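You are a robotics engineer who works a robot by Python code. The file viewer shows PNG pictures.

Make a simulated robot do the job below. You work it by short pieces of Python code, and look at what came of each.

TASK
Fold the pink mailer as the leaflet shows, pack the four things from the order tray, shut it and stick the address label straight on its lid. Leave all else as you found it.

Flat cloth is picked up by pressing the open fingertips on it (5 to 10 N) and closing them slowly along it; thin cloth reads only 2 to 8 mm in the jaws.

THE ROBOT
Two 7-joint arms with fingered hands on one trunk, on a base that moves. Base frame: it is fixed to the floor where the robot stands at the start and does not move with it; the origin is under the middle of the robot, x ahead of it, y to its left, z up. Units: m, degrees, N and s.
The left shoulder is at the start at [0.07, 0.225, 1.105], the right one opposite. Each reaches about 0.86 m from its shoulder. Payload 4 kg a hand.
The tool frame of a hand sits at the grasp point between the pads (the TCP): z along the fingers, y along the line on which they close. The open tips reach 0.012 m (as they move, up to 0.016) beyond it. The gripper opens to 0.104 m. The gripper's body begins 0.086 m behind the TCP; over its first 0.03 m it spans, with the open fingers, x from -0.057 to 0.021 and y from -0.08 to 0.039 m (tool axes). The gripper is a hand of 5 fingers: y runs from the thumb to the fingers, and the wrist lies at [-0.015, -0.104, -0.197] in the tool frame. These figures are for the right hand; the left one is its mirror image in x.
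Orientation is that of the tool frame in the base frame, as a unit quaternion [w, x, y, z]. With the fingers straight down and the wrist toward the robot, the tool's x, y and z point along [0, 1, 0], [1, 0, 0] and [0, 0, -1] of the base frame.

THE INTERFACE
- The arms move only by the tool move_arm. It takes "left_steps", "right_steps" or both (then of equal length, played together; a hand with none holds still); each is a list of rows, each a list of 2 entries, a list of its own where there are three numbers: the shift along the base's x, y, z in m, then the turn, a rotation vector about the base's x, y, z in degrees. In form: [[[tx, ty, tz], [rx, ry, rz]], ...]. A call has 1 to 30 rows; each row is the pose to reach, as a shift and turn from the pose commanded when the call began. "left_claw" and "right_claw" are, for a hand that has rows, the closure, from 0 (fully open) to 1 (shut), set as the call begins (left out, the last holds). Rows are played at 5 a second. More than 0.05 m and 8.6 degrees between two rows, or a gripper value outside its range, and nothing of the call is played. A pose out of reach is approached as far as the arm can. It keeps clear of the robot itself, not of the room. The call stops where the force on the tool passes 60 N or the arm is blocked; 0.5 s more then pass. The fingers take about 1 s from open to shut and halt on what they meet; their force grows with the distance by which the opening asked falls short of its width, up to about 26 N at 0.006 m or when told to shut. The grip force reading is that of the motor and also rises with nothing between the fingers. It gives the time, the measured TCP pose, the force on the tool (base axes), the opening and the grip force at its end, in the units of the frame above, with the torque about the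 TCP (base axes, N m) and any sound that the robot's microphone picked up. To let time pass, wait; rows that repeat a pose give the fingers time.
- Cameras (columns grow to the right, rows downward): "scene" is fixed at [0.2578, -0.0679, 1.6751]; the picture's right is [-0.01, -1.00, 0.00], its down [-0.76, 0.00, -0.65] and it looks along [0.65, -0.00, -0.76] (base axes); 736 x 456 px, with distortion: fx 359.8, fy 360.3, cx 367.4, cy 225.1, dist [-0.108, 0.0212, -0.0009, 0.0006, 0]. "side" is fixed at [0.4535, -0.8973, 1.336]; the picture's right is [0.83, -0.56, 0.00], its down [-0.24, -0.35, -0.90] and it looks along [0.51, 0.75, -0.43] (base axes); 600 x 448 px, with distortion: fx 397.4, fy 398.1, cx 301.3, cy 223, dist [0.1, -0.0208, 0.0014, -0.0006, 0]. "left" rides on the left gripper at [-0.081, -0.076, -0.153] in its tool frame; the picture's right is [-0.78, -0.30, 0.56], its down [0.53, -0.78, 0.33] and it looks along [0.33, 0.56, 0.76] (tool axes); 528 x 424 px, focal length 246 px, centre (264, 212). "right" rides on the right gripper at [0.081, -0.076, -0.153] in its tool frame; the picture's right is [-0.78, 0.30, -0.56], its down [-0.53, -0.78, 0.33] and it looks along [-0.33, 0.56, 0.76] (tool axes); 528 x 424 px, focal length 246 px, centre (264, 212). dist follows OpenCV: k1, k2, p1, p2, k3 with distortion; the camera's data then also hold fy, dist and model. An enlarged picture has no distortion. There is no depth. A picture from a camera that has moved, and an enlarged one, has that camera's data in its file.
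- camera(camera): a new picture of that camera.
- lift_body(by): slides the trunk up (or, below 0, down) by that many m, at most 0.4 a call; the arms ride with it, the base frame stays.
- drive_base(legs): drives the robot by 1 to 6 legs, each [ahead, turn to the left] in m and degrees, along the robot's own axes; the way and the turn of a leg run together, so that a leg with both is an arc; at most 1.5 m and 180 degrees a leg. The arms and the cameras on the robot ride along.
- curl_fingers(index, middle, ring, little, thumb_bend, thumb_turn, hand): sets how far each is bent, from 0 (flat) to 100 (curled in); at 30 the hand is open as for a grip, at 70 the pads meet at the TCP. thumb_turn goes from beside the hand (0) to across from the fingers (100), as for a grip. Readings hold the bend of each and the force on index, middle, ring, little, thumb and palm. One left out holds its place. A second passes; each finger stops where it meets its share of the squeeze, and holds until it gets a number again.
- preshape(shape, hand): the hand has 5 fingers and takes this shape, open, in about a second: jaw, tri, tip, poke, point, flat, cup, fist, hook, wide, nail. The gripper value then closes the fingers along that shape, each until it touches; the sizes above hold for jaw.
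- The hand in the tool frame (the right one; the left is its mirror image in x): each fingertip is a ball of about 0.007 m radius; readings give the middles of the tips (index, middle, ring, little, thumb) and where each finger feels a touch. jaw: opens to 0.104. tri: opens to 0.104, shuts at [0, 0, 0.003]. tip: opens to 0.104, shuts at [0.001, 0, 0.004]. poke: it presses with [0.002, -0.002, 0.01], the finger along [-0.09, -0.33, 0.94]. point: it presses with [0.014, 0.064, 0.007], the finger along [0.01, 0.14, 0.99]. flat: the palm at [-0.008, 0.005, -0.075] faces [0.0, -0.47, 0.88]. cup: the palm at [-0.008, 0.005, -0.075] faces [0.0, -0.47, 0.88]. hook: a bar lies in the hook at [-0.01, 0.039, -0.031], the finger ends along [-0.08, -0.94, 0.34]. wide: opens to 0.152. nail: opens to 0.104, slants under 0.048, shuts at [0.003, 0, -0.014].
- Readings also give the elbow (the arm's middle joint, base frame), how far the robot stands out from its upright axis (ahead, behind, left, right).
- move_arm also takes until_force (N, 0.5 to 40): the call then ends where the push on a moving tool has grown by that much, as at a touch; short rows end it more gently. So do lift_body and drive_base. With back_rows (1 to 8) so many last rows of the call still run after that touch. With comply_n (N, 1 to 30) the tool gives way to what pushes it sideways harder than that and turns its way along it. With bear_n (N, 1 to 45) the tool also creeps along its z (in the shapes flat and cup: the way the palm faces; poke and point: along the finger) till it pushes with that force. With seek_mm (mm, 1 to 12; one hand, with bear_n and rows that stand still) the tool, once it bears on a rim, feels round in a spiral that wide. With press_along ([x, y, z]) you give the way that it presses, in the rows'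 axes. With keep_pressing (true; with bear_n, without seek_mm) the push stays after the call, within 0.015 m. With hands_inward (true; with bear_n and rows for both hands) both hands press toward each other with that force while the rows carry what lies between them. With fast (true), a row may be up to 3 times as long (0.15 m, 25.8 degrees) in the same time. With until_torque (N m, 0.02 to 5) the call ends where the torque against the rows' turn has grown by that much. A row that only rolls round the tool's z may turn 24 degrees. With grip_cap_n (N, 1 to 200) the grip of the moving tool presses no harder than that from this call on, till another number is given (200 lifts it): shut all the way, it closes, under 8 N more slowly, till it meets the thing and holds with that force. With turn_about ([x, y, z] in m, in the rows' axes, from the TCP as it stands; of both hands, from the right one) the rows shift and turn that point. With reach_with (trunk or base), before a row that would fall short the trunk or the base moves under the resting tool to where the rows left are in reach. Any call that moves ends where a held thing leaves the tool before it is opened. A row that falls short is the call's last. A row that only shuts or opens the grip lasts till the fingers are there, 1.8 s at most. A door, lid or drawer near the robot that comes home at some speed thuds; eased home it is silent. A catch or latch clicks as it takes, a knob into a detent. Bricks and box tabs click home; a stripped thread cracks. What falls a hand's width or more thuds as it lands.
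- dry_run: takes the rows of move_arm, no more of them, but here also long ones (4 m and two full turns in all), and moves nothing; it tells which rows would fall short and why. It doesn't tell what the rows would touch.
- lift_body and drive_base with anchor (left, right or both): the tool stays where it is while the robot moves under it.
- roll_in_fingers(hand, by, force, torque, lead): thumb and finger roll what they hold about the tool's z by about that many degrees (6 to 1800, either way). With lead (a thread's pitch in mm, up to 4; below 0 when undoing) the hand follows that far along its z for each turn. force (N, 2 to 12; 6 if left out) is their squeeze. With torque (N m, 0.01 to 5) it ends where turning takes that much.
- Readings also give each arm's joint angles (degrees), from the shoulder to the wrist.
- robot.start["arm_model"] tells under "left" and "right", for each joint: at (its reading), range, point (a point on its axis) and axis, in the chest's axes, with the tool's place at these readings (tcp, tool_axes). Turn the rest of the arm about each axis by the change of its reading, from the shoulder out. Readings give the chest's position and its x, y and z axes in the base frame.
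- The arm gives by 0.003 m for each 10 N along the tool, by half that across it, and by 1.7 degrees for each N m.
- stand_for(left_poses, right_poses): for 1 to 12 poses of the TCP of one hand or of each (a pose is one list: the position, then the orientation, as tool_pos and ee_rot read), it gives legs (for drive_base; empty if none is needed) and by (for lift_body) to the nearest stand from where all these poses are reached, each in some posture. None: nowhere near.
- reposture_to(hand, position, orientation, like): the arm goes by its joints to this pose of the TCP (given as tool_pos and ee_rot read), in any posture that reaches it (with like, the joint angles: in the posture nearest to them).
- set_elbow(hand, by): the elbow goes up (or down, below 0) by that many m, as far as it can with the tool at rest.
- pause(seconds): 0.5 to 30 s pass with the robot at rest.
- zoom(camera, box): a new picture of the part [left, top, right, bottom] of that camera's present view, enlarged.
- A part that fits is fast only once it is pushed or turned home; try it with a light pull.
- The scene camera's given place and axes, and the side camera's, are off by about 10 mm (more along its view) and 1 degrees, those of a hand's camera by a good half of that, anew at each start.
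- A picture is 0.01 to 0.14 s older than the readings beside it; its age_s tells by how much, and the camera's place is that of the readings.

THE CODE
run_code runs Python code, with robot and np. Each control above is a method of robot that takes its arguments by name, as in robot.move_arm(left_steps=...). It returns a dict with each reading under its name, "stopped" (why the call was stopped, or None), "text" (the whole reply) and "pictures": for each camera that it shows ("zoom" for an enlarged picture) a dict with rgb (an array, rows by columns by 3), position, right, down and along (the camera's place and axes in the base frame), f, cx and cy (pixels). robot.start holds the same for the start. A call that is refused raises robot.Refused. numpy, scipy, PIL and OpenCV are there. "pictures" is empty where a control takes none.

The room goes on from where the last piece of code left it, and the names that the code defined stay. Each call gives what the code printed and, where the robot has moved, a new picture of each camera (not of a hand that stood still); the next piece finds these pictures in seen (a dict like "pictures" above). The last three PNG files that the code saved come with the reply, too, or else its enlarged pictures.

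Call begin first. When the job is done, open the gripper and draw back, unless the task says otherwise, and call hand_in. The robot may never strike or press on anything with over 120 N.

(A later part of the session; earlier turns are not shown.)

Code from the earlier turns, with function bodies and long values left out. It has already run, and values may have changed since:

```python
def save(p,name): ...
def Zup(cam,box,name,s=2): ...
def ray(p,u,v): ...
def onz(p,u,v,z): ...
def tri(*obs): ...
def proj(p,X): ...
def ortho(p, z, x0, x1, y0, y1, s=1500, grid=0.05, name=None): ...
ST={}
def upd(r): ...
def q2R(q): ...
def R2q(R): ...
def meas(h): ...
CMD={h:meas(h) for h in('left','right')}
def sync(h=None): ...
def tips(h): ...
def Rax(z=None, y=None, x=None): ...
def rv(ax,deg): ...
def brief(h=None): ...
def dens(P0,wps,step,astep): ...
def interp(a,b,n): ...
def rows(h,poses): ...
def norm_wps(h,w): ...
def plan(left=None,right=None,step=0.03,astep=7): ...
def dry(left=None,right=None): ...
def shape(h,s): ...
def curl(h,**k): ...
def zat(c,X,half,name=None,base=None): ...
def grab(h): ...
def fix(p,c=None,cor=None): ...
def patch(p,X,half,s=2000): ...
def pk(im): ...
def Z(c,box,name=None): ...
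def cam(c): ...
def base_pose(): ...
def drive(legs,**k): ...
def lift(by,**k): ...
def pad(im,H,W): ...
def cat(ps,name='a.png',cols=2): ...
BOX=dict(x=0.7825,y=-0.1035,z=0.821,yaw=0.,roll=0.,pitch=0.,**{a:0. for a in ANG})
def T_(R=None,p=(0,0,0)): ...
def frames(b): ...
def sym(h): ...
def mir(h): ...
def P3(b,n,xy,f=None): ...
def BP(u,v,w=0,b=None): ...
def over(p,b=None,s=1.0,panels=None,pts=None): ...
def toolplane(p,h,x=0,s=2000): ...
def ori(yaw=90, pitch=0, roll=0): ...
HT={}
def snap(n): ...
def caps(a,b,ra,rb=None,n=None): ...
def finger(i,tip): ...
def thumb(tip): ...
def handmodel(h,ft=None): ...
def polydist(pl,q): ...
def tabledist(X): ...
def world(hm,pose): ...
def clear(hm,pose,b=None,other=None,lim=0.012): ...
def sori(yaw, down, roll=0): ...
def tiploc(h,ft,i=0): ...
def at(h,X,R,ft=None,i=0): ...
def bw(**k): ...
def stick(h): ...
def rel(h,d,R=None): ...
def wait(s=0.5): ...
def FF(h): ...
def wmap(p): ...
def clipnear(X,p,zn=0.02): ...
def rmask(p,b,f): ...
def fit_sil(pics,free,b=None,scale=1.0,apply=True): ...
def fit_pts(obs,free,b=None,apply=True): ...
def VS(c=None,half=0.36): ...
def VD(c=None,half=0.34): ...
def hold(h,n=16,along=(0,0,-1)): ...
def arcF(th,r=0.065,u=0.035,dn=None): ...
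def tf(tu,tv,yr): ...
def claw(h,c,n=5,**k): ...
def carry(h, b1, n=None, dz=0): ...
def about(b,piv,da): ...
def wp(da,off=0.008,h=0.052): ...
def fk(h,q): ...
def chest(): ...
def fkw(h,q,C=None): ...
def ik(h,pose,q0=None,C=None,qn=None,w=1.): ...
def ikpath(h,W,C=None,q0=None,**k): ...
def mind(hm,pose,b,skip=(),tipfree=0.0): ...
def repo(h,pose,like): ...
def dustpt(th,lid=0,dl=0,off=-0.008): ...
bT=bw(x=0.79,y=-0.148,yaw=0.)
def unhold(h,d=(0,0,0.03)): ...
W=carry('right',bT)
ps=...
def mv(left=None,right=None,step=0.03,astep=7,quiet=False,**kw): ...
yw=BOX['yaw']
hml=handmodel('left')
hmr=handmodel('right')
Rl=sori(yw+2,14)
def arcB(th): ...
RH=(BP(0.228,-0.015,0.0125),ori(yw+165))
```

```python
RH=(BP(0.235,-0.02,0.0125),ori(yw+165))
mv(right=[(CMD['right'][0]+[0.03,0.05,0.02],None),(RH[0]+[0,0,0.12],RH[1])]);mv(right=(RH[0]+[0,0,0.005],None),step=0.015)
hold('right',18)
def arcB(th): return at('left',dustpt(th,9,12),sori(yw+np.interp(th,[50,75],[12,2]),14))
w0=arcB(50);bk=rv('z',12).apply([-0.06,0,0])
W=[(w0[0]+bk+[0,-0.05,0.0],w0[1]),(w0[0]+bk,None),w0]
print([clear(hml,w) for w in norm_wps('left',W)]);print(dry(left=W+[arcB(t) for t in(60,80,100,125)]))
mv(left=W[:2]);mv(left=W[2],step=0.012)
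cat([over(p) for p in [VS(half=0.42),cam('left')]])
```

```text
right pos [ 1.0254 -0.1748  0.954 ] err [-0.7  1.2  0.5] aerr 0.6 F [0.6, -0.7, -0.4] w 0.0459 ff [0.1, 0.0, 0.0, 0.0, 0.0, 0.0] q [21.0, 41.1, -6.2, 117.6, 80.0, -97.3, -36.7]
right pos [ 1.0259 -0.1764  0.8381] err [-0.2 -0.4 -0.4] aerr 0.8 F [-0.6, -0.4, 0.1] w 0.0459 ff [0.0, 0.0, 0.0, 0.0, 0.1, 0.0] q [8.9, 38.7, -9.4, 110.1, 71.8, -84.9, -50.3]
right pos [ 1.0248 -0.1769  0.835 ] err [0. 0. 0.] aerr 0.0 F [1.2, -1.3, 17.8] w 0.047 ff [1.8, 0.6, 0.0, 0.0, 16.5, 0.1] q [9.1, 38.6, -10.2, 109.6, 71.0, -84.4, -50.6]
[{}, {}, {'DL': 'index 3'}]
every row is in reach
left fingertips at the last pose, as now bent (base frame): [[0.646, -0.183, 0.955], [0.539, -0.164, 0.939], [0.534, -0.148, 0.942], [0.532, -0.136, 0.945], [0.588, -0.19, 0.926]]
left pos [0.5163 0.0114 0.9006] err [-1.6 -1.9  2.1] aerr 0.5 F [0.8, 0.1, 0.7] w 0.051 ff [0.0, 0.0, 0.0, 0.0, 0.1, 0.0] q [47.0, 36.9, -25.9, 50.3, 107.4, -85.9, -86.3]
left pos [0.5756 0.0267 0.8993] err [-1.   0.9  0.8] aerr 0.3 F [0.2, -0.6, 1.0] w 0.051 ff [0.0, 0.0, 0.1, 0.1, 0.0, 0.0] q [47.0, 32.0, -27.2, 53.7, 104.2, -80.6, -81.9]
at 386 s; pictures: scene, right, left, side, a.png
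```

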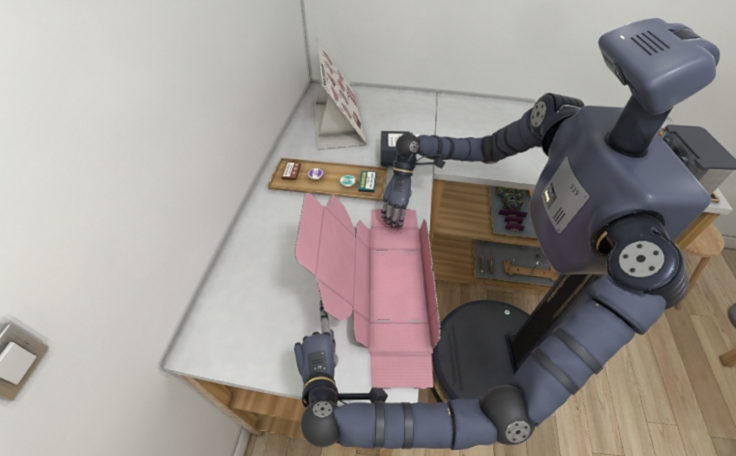

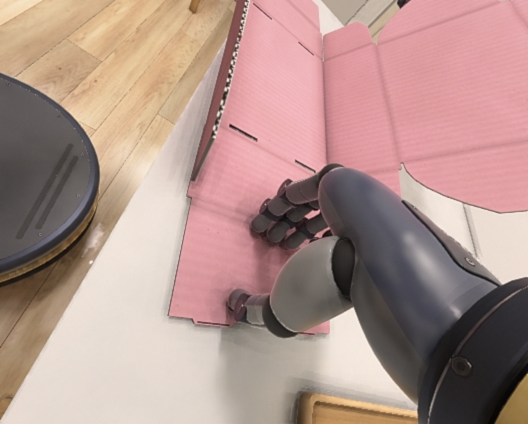

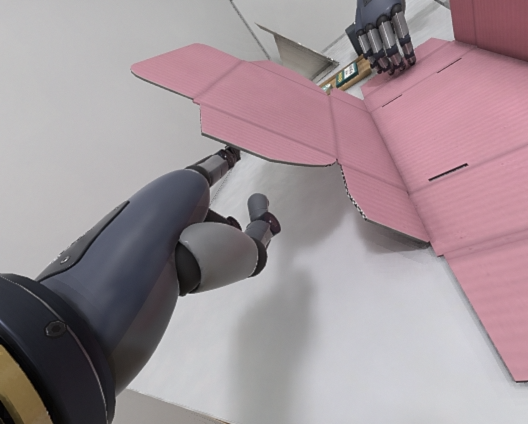

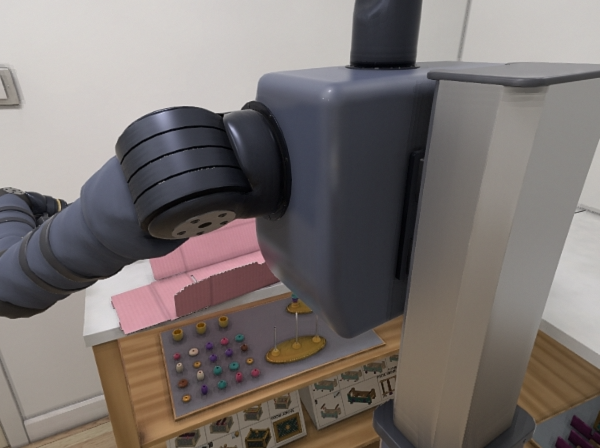

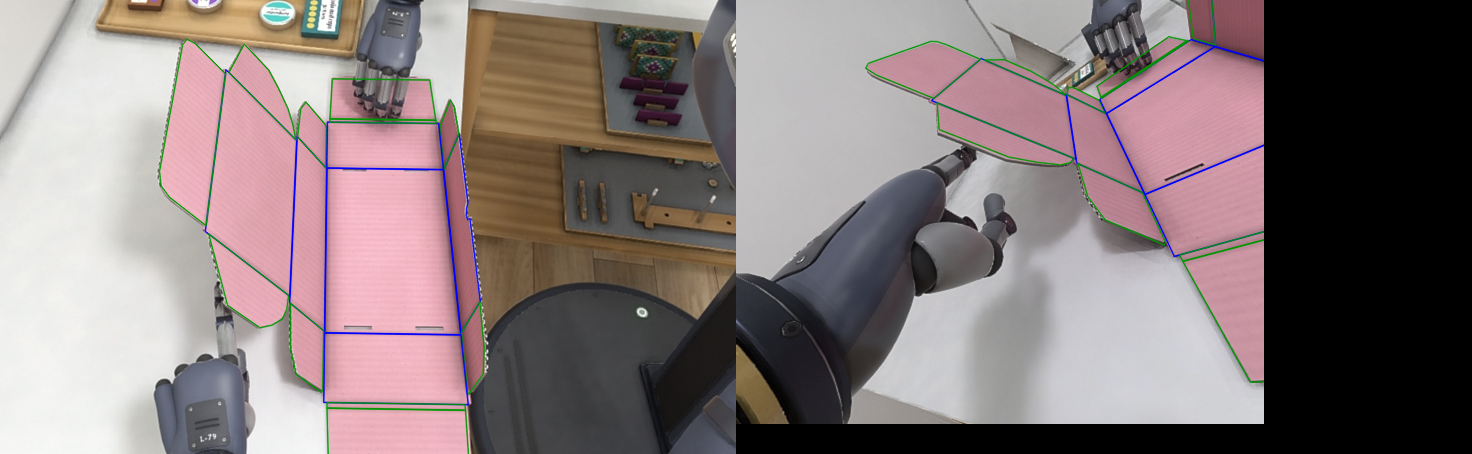

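```python
mv(left=[arcB(t) for t in(62,75,88,97,105)],step=0.008,quiet=True);wait();print(FF('left'),FF('right'),ST['right_finger forces'])
ps=[VS(half=0.42),cam('left'),cam('right')]
b1=fit_sil(ps,['x','y','yaw','B','Lid','DL'],bw(B=104,Lid=13,DL=19),apply=False)
cat([over(p,b1) for p in ps])
```

```text
[-1.7  1.1  0.2] [ 0.8 -1.6 19.2] [3.0, 1.3, 0.0, 0.0, 14.4, 0.0]
fit {'x': 0.789, 'y': -0.1535, 'yaw': -0.5, 'B': 96.0, 'Lid': 13.5, 'DL': 43.2}
at 392 s; pictures: scene, left, side, a.png
```

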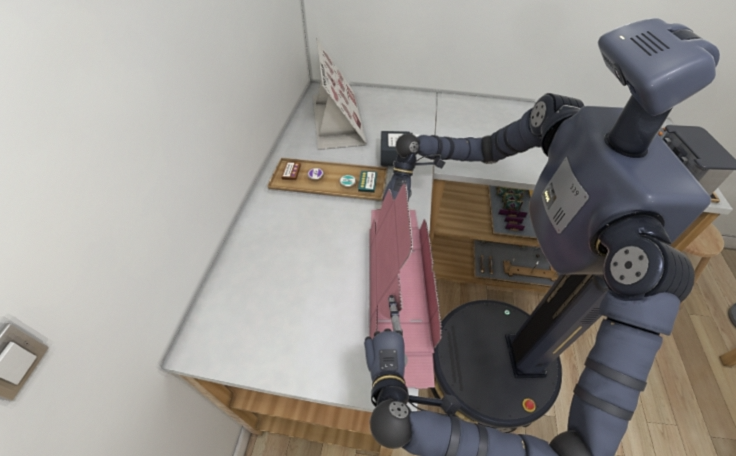

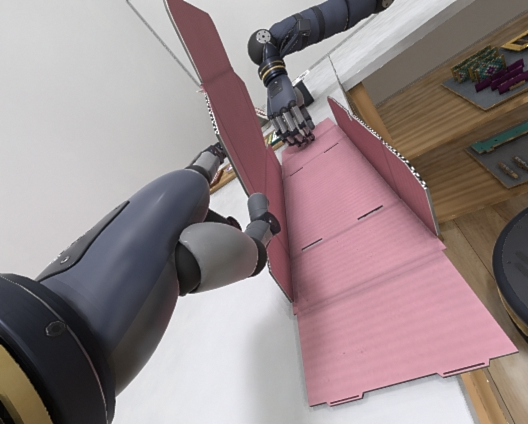

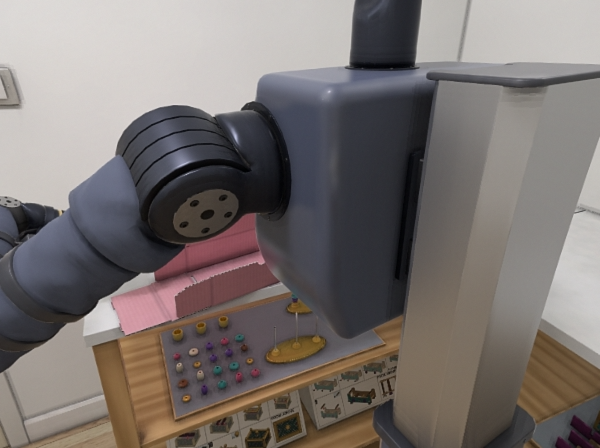

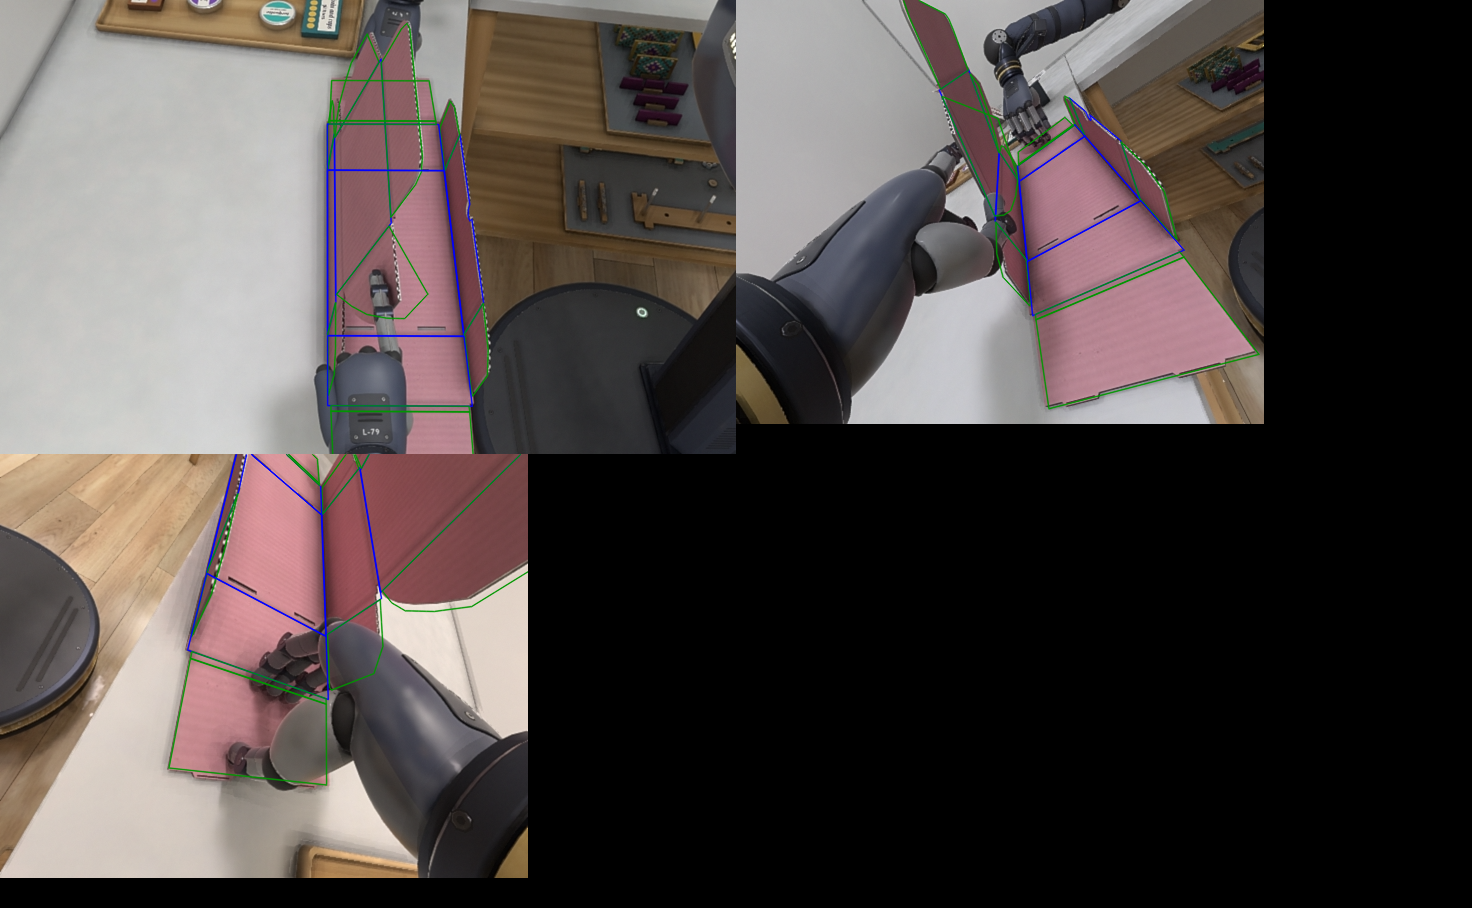

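```python
print(ST['left_fingertips'][0],tips('left')[0]-dustpt(105,9,12))
mv(left=[arcB(t) for t in(112,119,126)],step=0.006,quiet=True);wait();print(FF('left'),FF('right'),ST['right_finger forces'],ST['left_fingertips'][0])
ps=[VS(half=0.42),cam('left'),cam('right')]
b1=fit_sil(ps,['x','y','yaw','B','Lid','DR','Tuck'],bw(B=119,Lid=13,DL=19),apply=False)
cat([over(p,b1) for p in ps])
```

```text
[-0.0037, 0.1002, -0.0292] [-0.0021  0.0093  0.0046]
[-0.7  2.   0.2] [-0.1 -0.5 17.5] [7.9, 2.3, 0.1, 0.0, 8.4, 0.0] [-0.0117, 0.1021, -0.0328]
fit {'x': 0.791, 'y': -0.1575, 'yaw': 0.2, 'B': 126.5, 'Lid': 12.0, 'DR': -0.5, 'Tuck': -7.0}
at 396 s; pictures: scene, left, side, a.png
```

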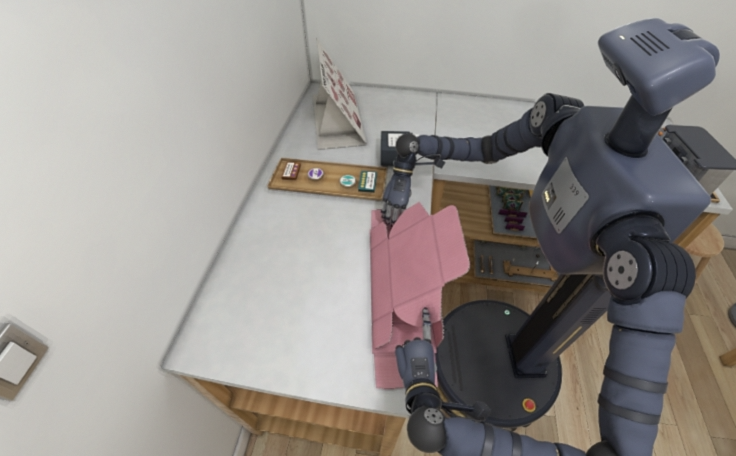

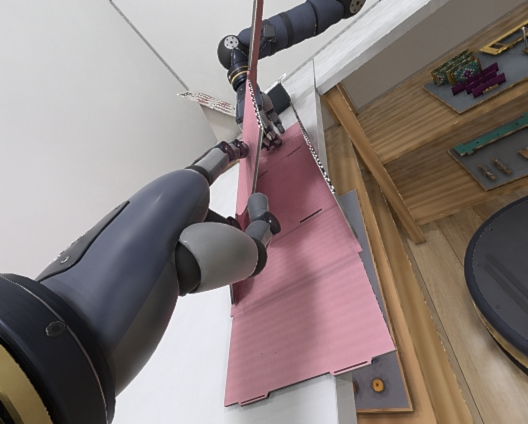

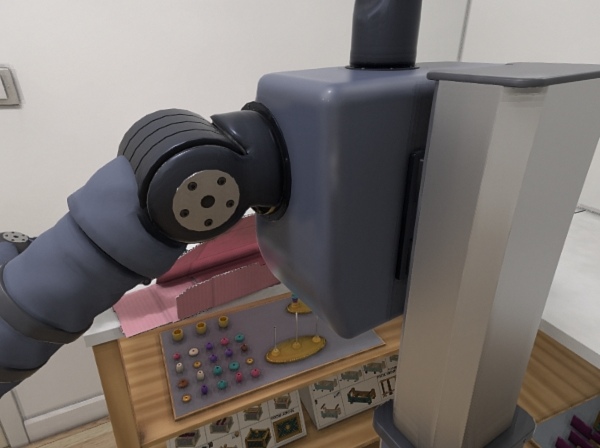

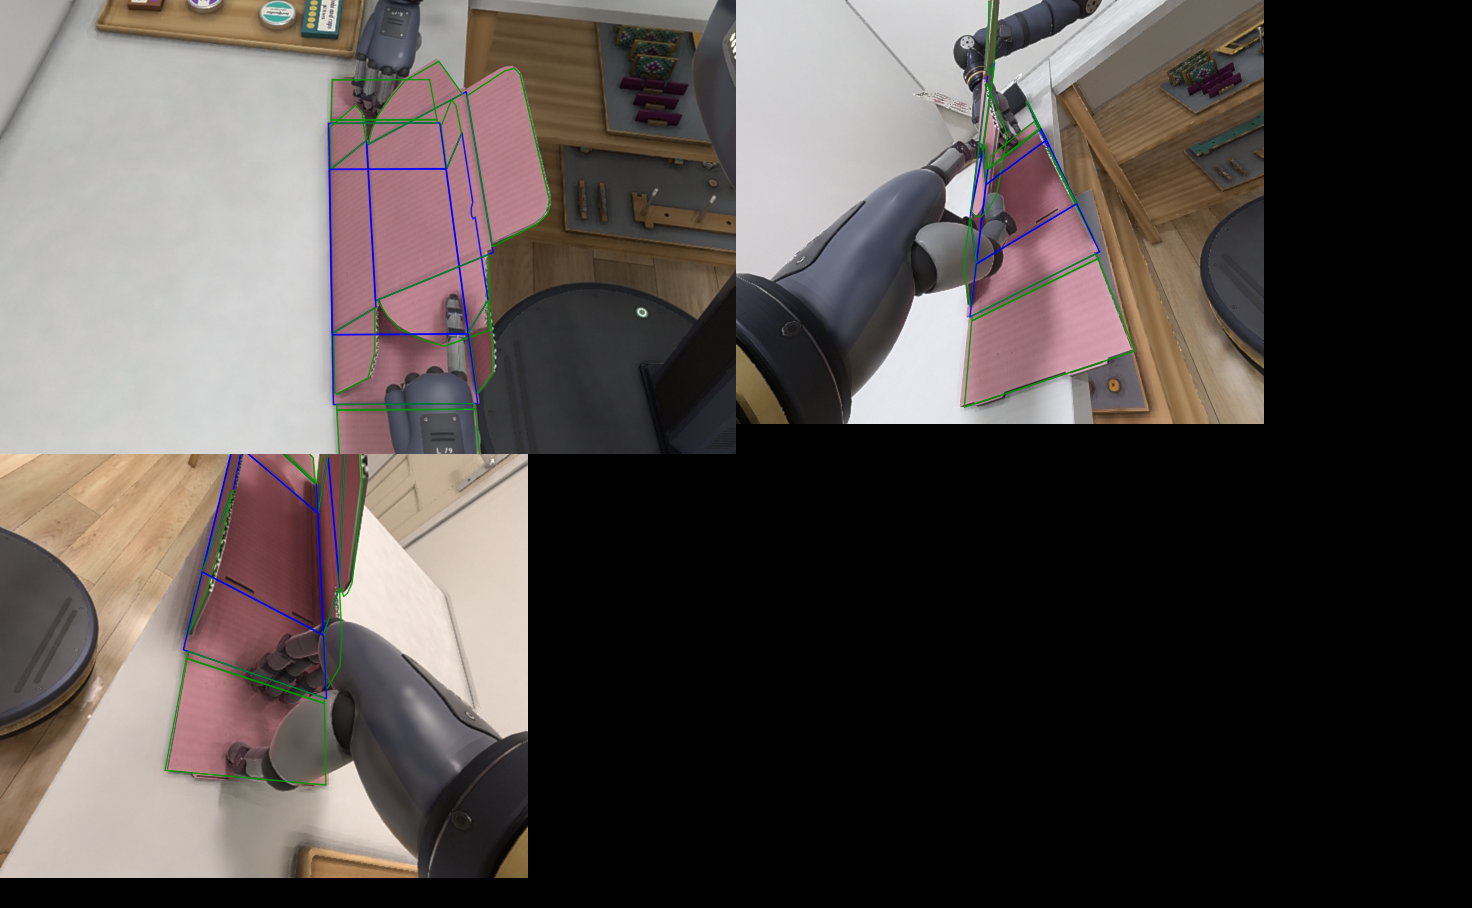

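```python
mv(left=[arcB(t) for t in(115,104,93,82,74)],step=0.008,quiet=True);wait(1)
mv(left=rel('left',[-0.07,0,0]),quiet=True);mv(left=([0.47,-0.16,0.97],ori(20,15)),quiet=True)
ps=[VS(half=0.42),cam('left'),cam('right')]
b1=fit_sil(ps,['x','y','yaw','B','Lid','F','DR','Tuck'],bw(B=95,Lid=2,DL=12))
cat([over(p) for p in ps])
```

```text
fit {'x': 0.7883, 'y': -0.1575, 'yaw': 0.5, 'B': 95, 'Lid': -2.0, 'F': 83.5, 'DR': 2.0, 'Tuck': 5.0}
at 405 s; pictures: scene, left, side, a.png
```

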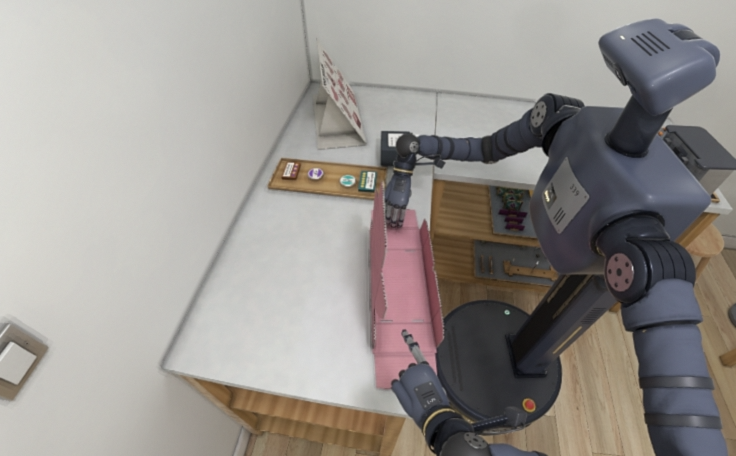

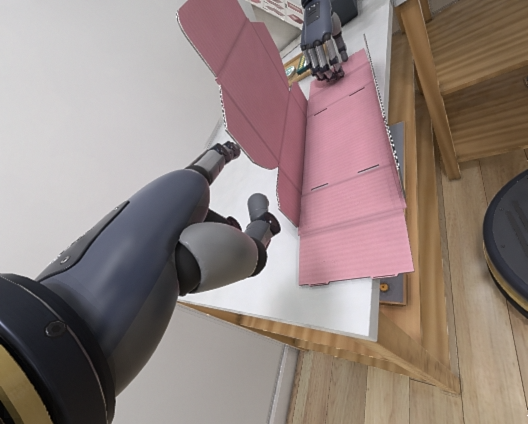

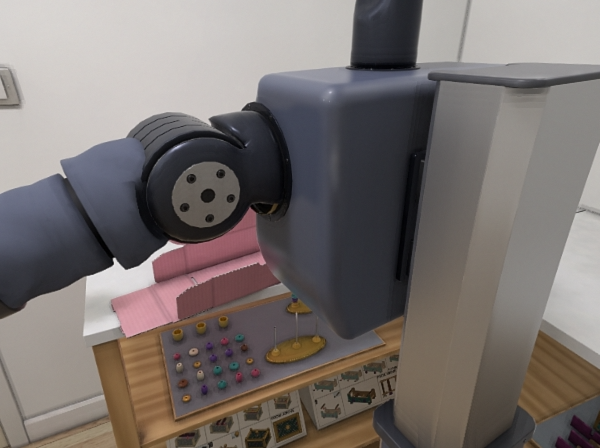

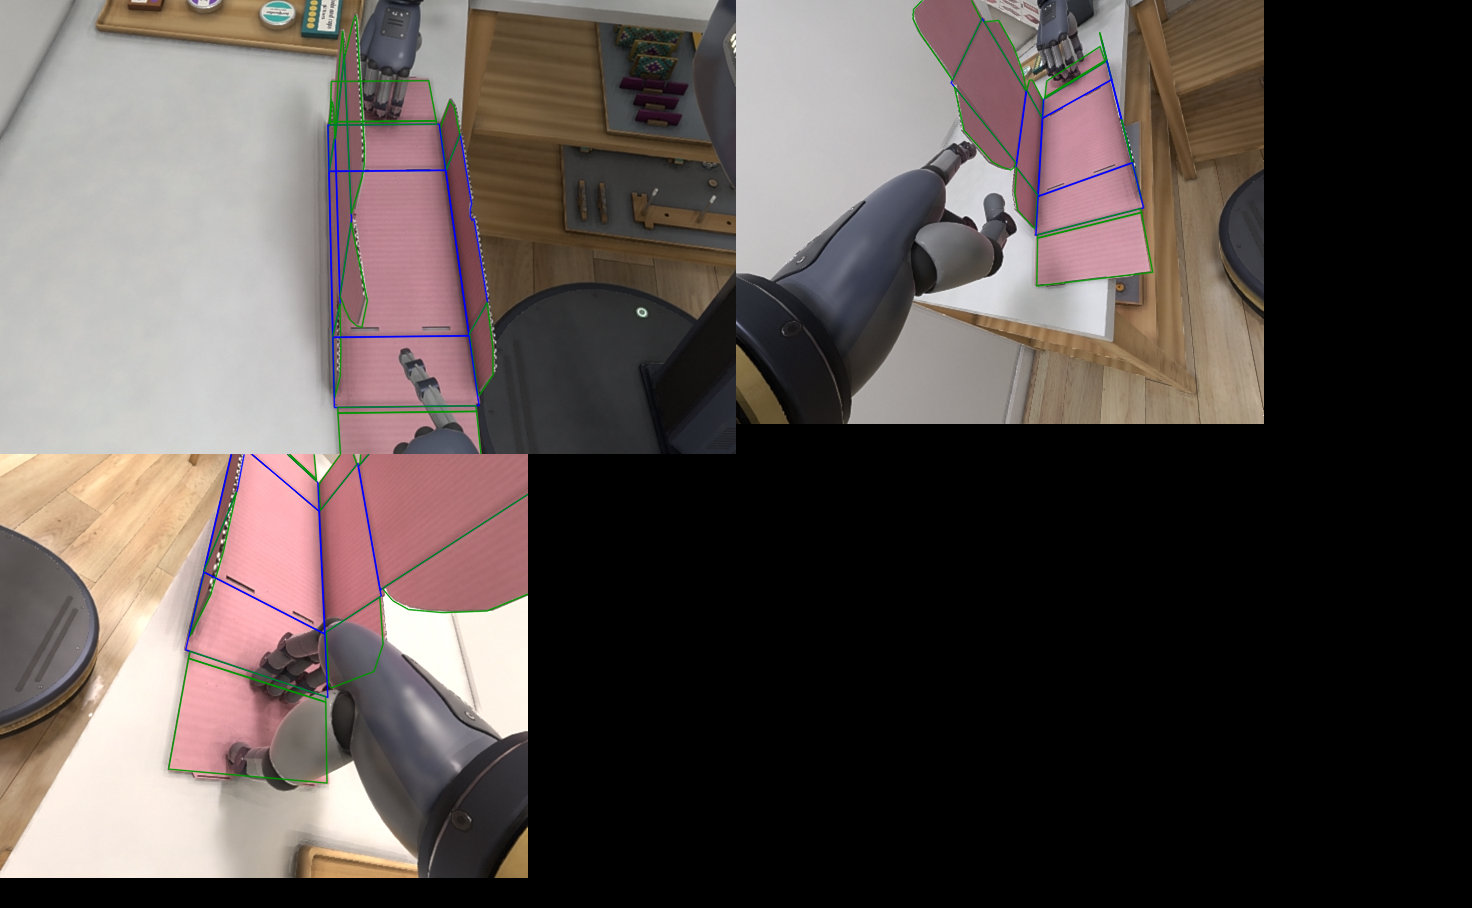

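```python
BOX.update(Tuck=0.,DR=0.,Lid=-1.,DL=10.)
unhold('right',[0.0,0,0.04]);mv(right=rel('right',[0,-0.02,0.07]),quiet=True)
lift(0.05)
yw=BOX['yaw'];hmr=handmodel('right');hml=handmodel('left',HT['stick'])
best=[]
for sh,hm in(('jaw',hmr),('shut',handmodel('right',HT['jawshut'])),('poke',handmodel('right',HT['poke']))):
  for v in(0,0.01,0.02,0.03):
    for ya in(135,150,165,180):
      for pi in(0,-15):
        w=(BP(0.02,v,0.0125),ori(yw+ya,pi));d=mind(hm,w,bw(F=128,B=96),skip=('base',));best.append((round(d[0],4),sh,v,ya,pi,d[1]))
best.sort(reverse=True)
for b in best[:10]:print(b)
def arcF(th): return at('left',P3(bw(F=th),'F',[0.05,0.06,-0.008])[0],sori(yw+50,32),HT['stick'])
ikpath('left',[arcF(t) for t in(75,100,128)],q0=ST['left_joint angles'])
for t in(90,128):print(clear(hml,arcF(t),bw(F=t)))
```

```text
chest [0.7915, -0.5998, 1.2571] None
(np.float64(0.0065), 'shut', 0, 165, 0, 'Lid:palm')
(np.float64(0.0032), 'shut', 0, 180, 0, 'DR:cuff')
(np.float64(0.0032), 'poke', 0, 180, 0, 'DR:cuff')
(np.float64(0.0032), 'jaw', 0, 180, 0, 'DR:cuff')
(np.float64(0.0031), 'jaw', 0, 165, 0, 'F:thumb')
(np.float64(0.0014), 'shut', 0, 180, -15, 'Tuck:cuff')
(np.float64(0.0014), 'shut', 0, 165, -15, 'Lid:palm')
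(np.float64(0.0014), 'poke', 0, 180, -15, 'Tuck:cuff')
(np.float64(0.0014), 'poke', 0, 165, -15, 'Lid:palm')
(np.float64(0.0014), 'jaw', 0, 180, -15, 'Tuck:cuff')
left [-22.  50. -36. 138.   3. -45.  25.] err 0.0 margin 6 elbow [ 0.32 -0.59  1.05]
left [-17.  49. -35. 137.  10. -47.  21.] err 0.0 margin 7 elbow [ 0.33 -0.57  1.04]
left [-12.  47. -35. 133.  15. -47.  18.] err 0.0 margin 11 elbow [ 0.33 -0.56  1.02]
{'F': 'index -0'}
{'F': 'index -0'}
at 409 s; pictures: scene, right, left, side
```

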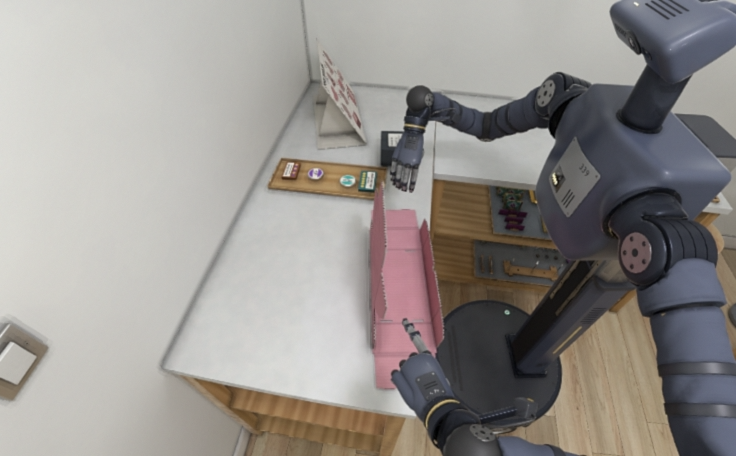

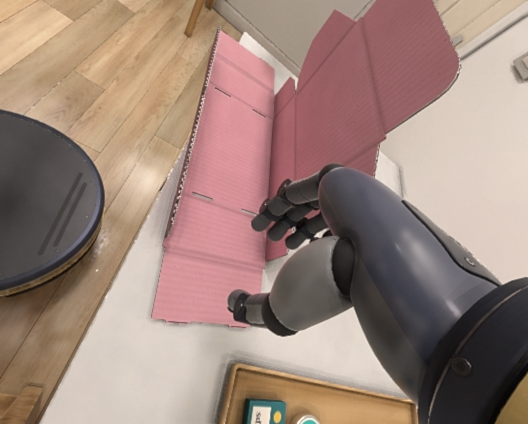

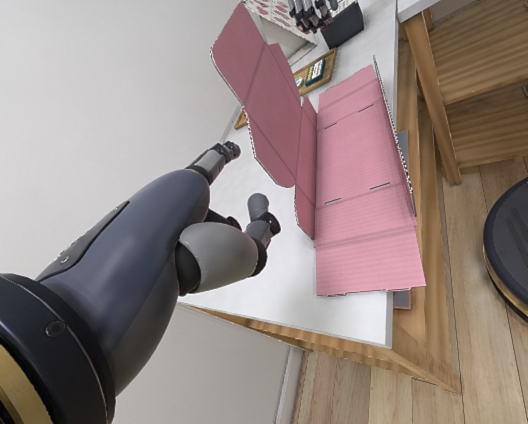

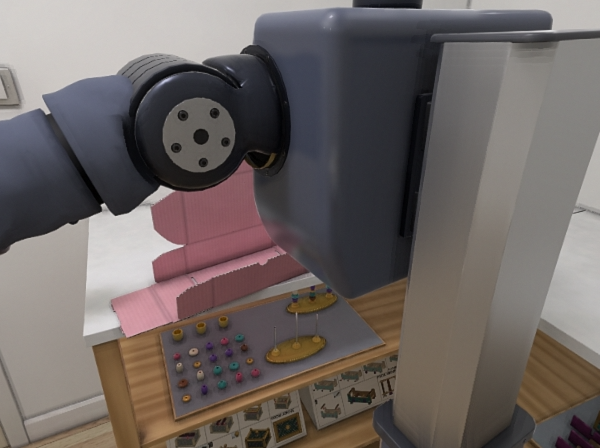

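```python
drive([[-0.04,0]])
ps=[VS(half=0.42),cam('left'),cam('right')];fit_sil(ps,['x','y','yaw','B','F']);yw=BOX['yaw']
claw('right',0.8);hmr=handmodel('right')
RH=(BP(0.02,0.002,0.0125),ori(yw+167));print(clear(hmr,RH,bw(F=128)))
up=(RH[0]+[0,-0.015,0.13],RH[1])
ikpath('right',[up,RH],q0=ST['right_joint angles'])
mv(right=[(np.r_[CMD['right'][0][:2],up[0][2]],None),up],quiet=True);mv(right=(RH[0]+[0,0,0.005],None),step=0.015);hold('right',16)
def arcF(th): return at('left',P3(bw(F=th),'F',[0.045,0.06,-0.008])[0],sori(yw+55,32),HT['stick'])
ikpath('left',[arcF(t) for t in(65,128)],q0=ST['left_joint angles'])
w0=arcF(68);mv(left=[(w0[0]+[-0.03,-0.02,0.08],w0[1]),w0]);
cat([over(p) for p in [VS(half=0.42),cam('left'),cam('right')]])
```

```text
base [0.7893, -0.6409, 89.1] None [0.497, 0.27, 0.613, 0.527]
fit {'x': 0.7885, 'y': -0.1565, 'yaw': 0.5, 'B': 95, 'F': 82.5}
{'base': 'index 0', 'F': 'thumb 7', 'B': 'little 10', 'Lid': 'palm 7', 'table': 'index 2'}
right [ 39.  20. -41. 105.  60. -85. -23.] err 0.0 margin 30 elbow [ 1.12 -0.36  1.02]
right [ 30.  18. -43.  90.  55. -71. -38.] err 0.0 margin 41 elbow [ 1.11 -0.4   0.99]
right pos [ 0.8086 -0.1556  0.8391] err [ 0.1 -1.3  0.6] aerr 0.4 F [-0.9, 0.1, -0.3] w 0.0207 ff [0.1, 0.0, 0.0, 0.1, 0.0, 0.0] q [27.1, 14.8, -37.7, 91.3, 52.1, -75.2, -40.3]
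right pos [ 0.8086 -0.1544  0.8359] err [0. 0. 0.] aerr 0.0 F [1.2, -0.4, 17.1] w 0.0205 ff [0.0, 0.1, 0.0, 0.1, 16.6, 0.1] q [27.2, 14.7, -37.9, 90.6, 51.8, -74.7, -40.6]
left [-17.  44. -39. 136.   1. -50.  27.] err 0.0 margin 8 elbow [ 0.34 -0.62  1.02]
left [ -6.  42. -38. 129.  12. -52.  22.] err 0.0 margin 15 elbow [ 0.36 -0.57  1.  ]
   >> left hand out of reach, approached as far as the arm can: row 7 (row 7: joint 4 at its end (1 is at the shoulder); short by 0.024 m and 3.0 degrees)
left pos [ 0.5945 -0.3043  0.9484] err [0. 0. 0.] aerr 0.0 F [-0.4, 0.3, -0.2] w 0.0505 ff [0.0, 0.0, 0.0, 0.0, 0.0, 0.0] q [-28.3, 66.9, 0.4, 143.7, 51.7, -42.4, 4.5]
Traceback (most recent call last):
  File "code44", line 10, in <module>
    w0=arcF(68);mv(left=[(w0[0]+[-0.03,-0.02,0.08],w0[1]),w0]);
                ~~^^^^^^^^^^^^^^^^^^^^^^^^^^^^^^^^^^^^^^^^^^^^
  File "code38", line 18, in mv
    raise RuntimeError('move ended early')
RuntimeError: move ended early
at 421 s; pictures: scene, right, left, side, 386_zoom.png
```

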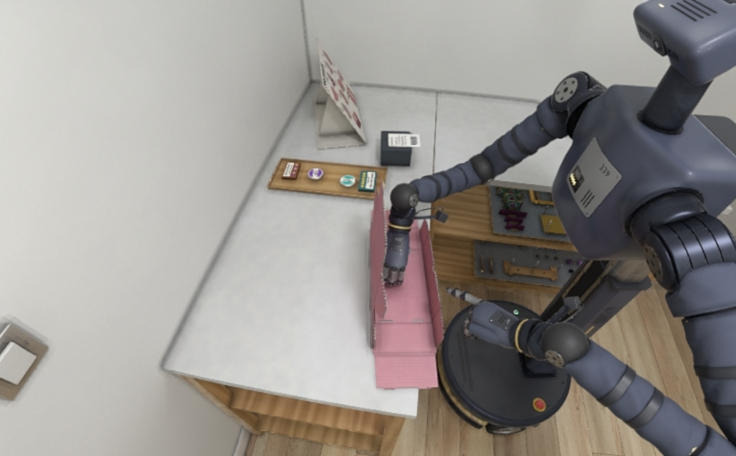

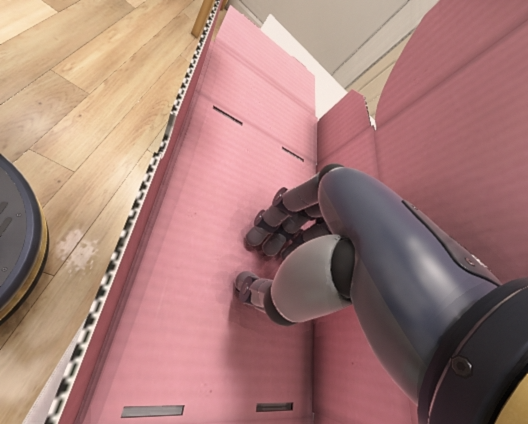

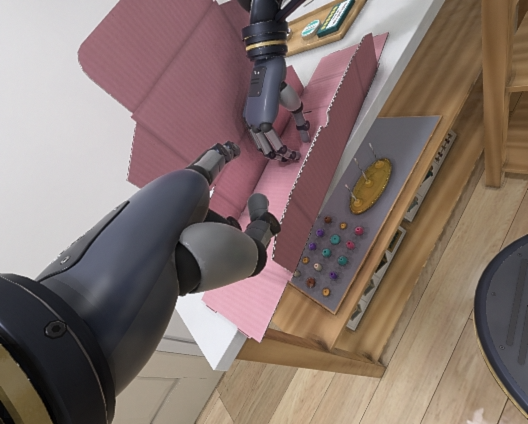

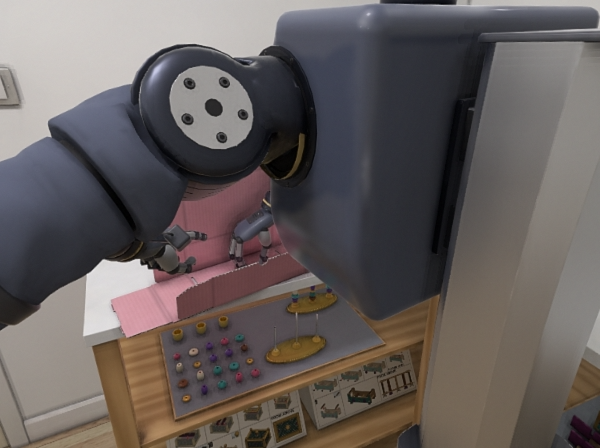

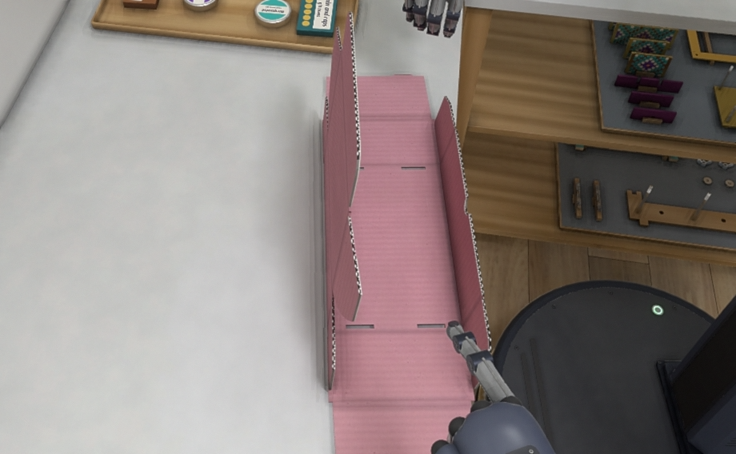

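```python
print(tips('left')[0])
def arcF(th): return at('left',P3(bw(F=th),'F',[0.045,0.06,-0.008])[0],sori(yw+52,26),HT['stick'])
w0=arcF(68)
W=[(CMD['left'][0]+[0,-0.02,-0.035],None),(w0[0]+[-0.01,-0.012,0.02],w0[1]),w0]
P=plan(left=W,step=0.015)['left'];print([clear(hml,w) for w in P]);print(dry(left=P))
mv(left=W,step=0.015)
mv(left=[arcF(t) for t in(85,100,115,127)],step=0.005,quiet=True);wait();print(FF('left'),ST['left_fingertips'][0])
pa=[VS(half=0.3),cam('right')];b1=fit_sil(pa,['F'],bw(F=125),apply=False)
mv(left=[arcF(t) for t in(110,95,76)],step=0.006,quiet=True);wait(1)
pb=[VS(half=0.3),cam('right')];fit_sil(pb,['F','x','y','yaw','B'],bw(F=92))
cat([over(p,b1) for p in pa]+[over(p) for p in pb])
```

```text
[ 0.6663 -0.2494  0.9907]
[{}, {}, {}, {}, {}, {}, {}, {}, {}, {}, {}, {}]
every row is in reach
left fingertips at the last pose, as now bent (base frame): [[0.744, -0.264, 0.876], [0.661, -0.337, 0.881], [0.646, -0.33, 0.885], [0.636, -0.324, 0.889], [0.71, -0.317, 0.859]]
left pos [ 0.6806 -0.325   0.8275] err [-1.2  0.1  1.5] aerr 0.4 F [0.2, 0.1, 0.0] w 0.0505 ff [0.0, 0.0, 0.0, 0.0, 0.0, 0.1] q [-29.1, 32.7, -21.7, 131.9, 15.8, -39.6, -1.1]
[ 0.9 -1.4  3.3] [-0.0119, 0.0924, -0.0217]
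fit {'F': 120.5}
fit {'F': 92.2, 'x': 0.7913, 'y': -0.157, 'yaw': 0.2, 'B': 94.8}
at 431 s; pictures: scene, right, left, side, a.png
```

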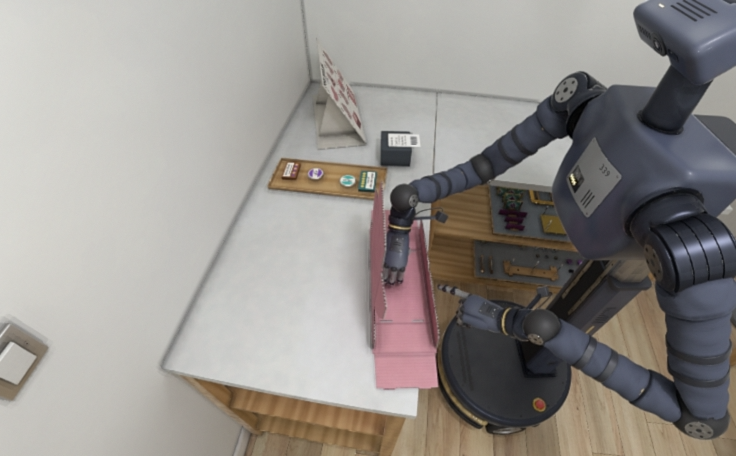

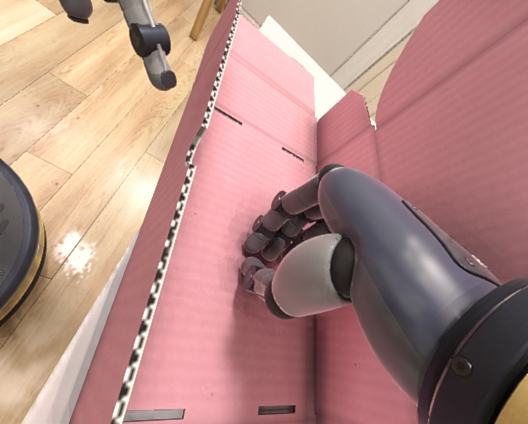

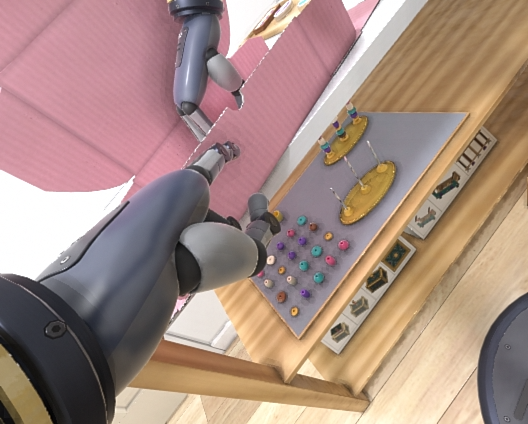

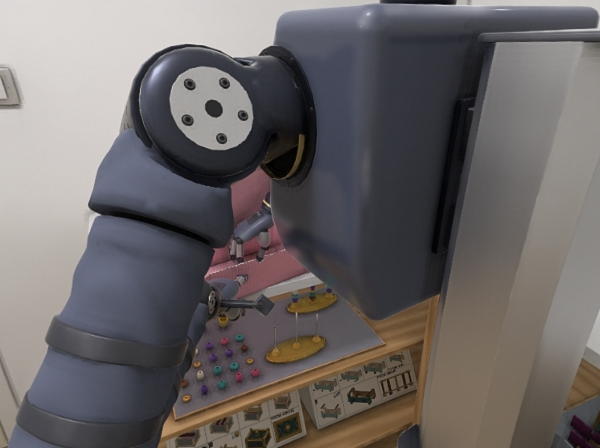

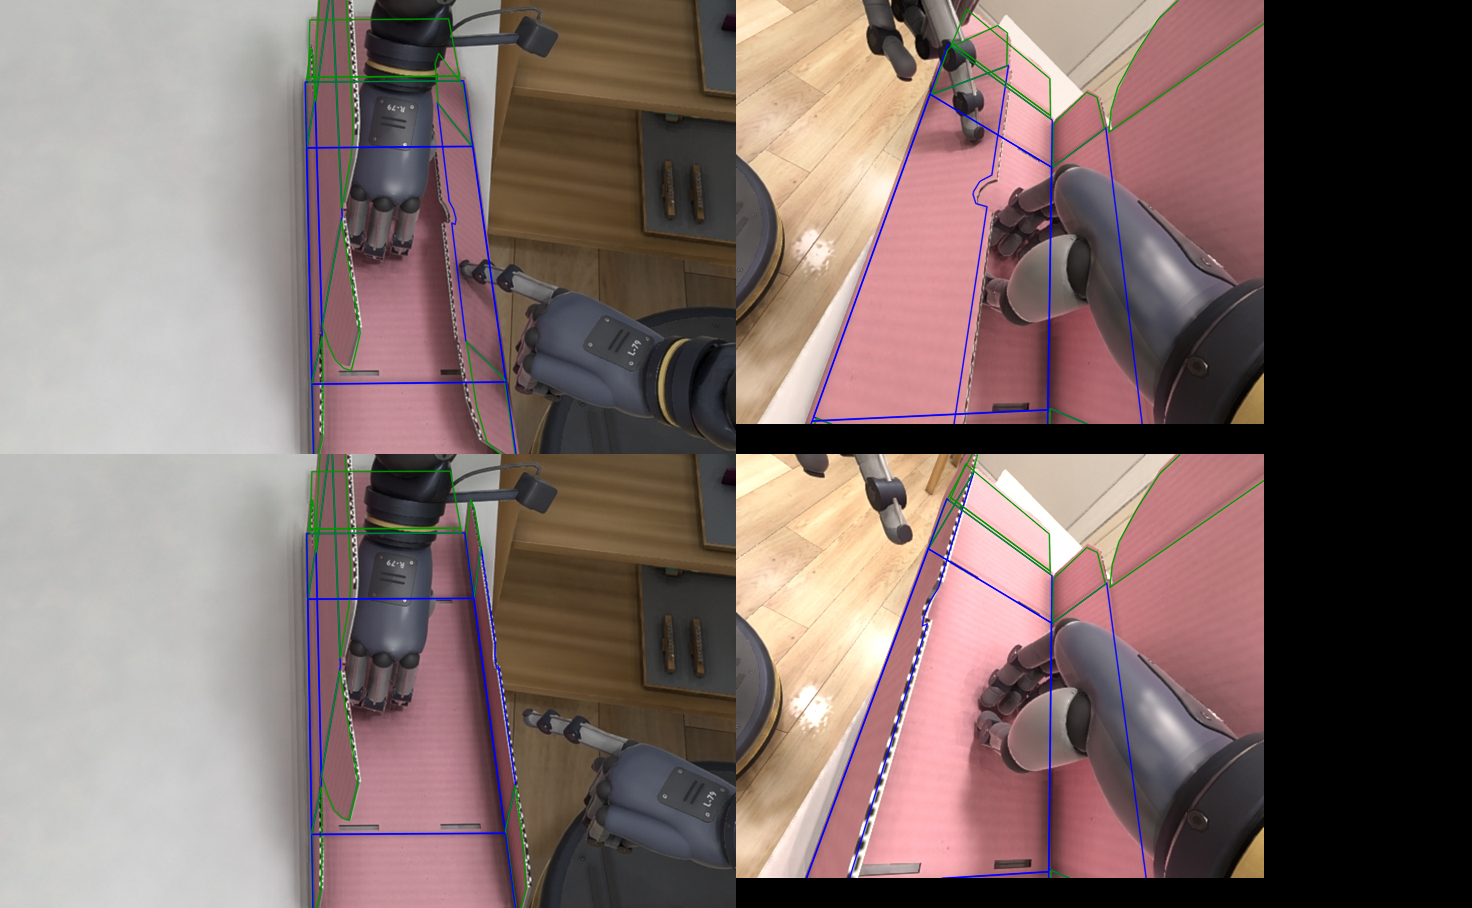

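```python
yw=BOX['yaw']
def earpt(n,e,hh=0.042,d=0.052,off=-0.008,**k):
    g=1 if n in('eBL','eFR') else -1
    return P3(bw(**{n:e},**k),n,[g*hh,d,off])[0]
def arcE(e): return at('left',earpt('eFL',e,F=90),sori(yw+np.interp(e,[0,118],[52,2]),26),HT['stick'])
hmr=handmodel('right')
W0=[(arcE(-14)[0]+[0.02,-0.012,0.01],arcE(0)[1]),arcE(-14)]
P=plan(left=W0,step=0.02)['left'];print([clear(hml,w) for w in P])
for e in(0,30,60,90,118):print(e,clear(hml,arcE(e),bw(eFL=e,F=90),(hmr,meas('right'))))
print(dry(left=W0+[arcE(e) for e in(0,30,60,90,118)]))
ikpath('left',[arcE(e) for e in(0,60,118)],q0=ST['left_joint angles']);
```

```text
[{}, {}, {}, {}, {}, {}, {}]
0 {'eFL': 'index 0'}
30 {'eFL': 'index -0'}
60 {'eFL': 'index 0'}
90 {'eFL': 'index -0'}
118 {'eFL': 'index -0'}
every row is in reach
left fingertips at the last pose, as now bent (base frame): [[0.693, -0.184, 0.865], [0.584, -0.167, 0.871], [0.579, -0.151, 0.875], [0.578, -0.139, 0.879], [0.63, -0.193, 0.849]]
left [-36.  51.  -7. 124.  46. -23. -13.] err 0.0 margin 20 elbow [ 0.31 -0.67  1.08]
left [ -4.  53. -21. 103.  93. -44. -63.] err 0.0 margin 41 elbow [ 0.31 -0.56  1.05]
left [ 18.  38. -27.  85.  93. -72. -80.] err 0.0 margin 43 elbow [ 0.37 -0.46  1.01]
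at 431 s; pictures: scene, side
```

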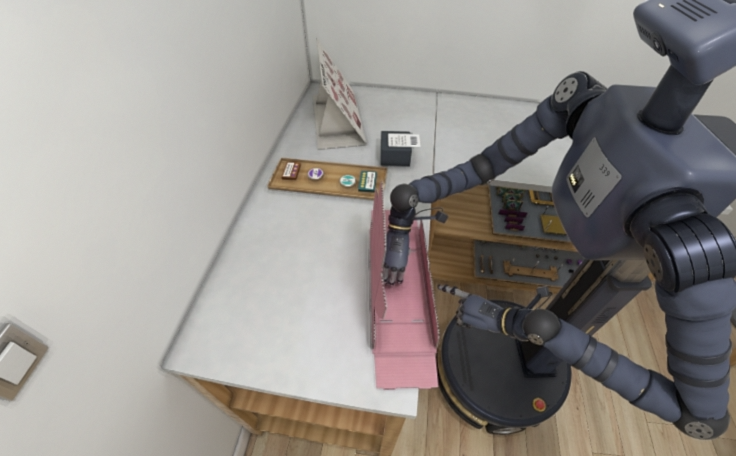

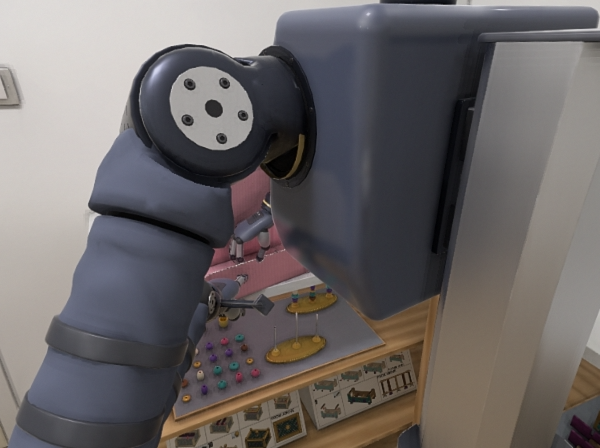

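```python
mv(left=W0,step=0.02)
for es in([5,20,35],[50,65,80]):
    mv(left=[arcE(e) for e in es],step=0.005,astep=3,quiet=True);wait();print(es[-1],FF('left'),ST['left_finger forces'][0],tips('left')[0]-earpt('eFL',es[-1],F=90))
ps=[VS(half=0.3),cam('left'),cam('right')]
cat([over(p,bw(eFL=80,F=91)) for p in ps])
```

```text
left pos [ 0.5648 -0.3163  0.8164] err [-0.3 -0.5  1. ] aerr 0.2 F [0.1, -1.2, 0.1] w 0.0502 ff [0.0, 0.1, 0.0, 0.0, 0.0, 0.1] q [-37.5, 56.2, -10.7, 125.6, 34.3, -18.8, 0.2]
35 [-0.3 -5.1  2.6] 6.0 [ 0.0029 -0.0004  0.0061]
80 [-2.3 -5.2 -0.1] 5.3 [ 0.     -0.0024  0.0071]
at 441 s; pictures: scene, right, left, side, a.png
```

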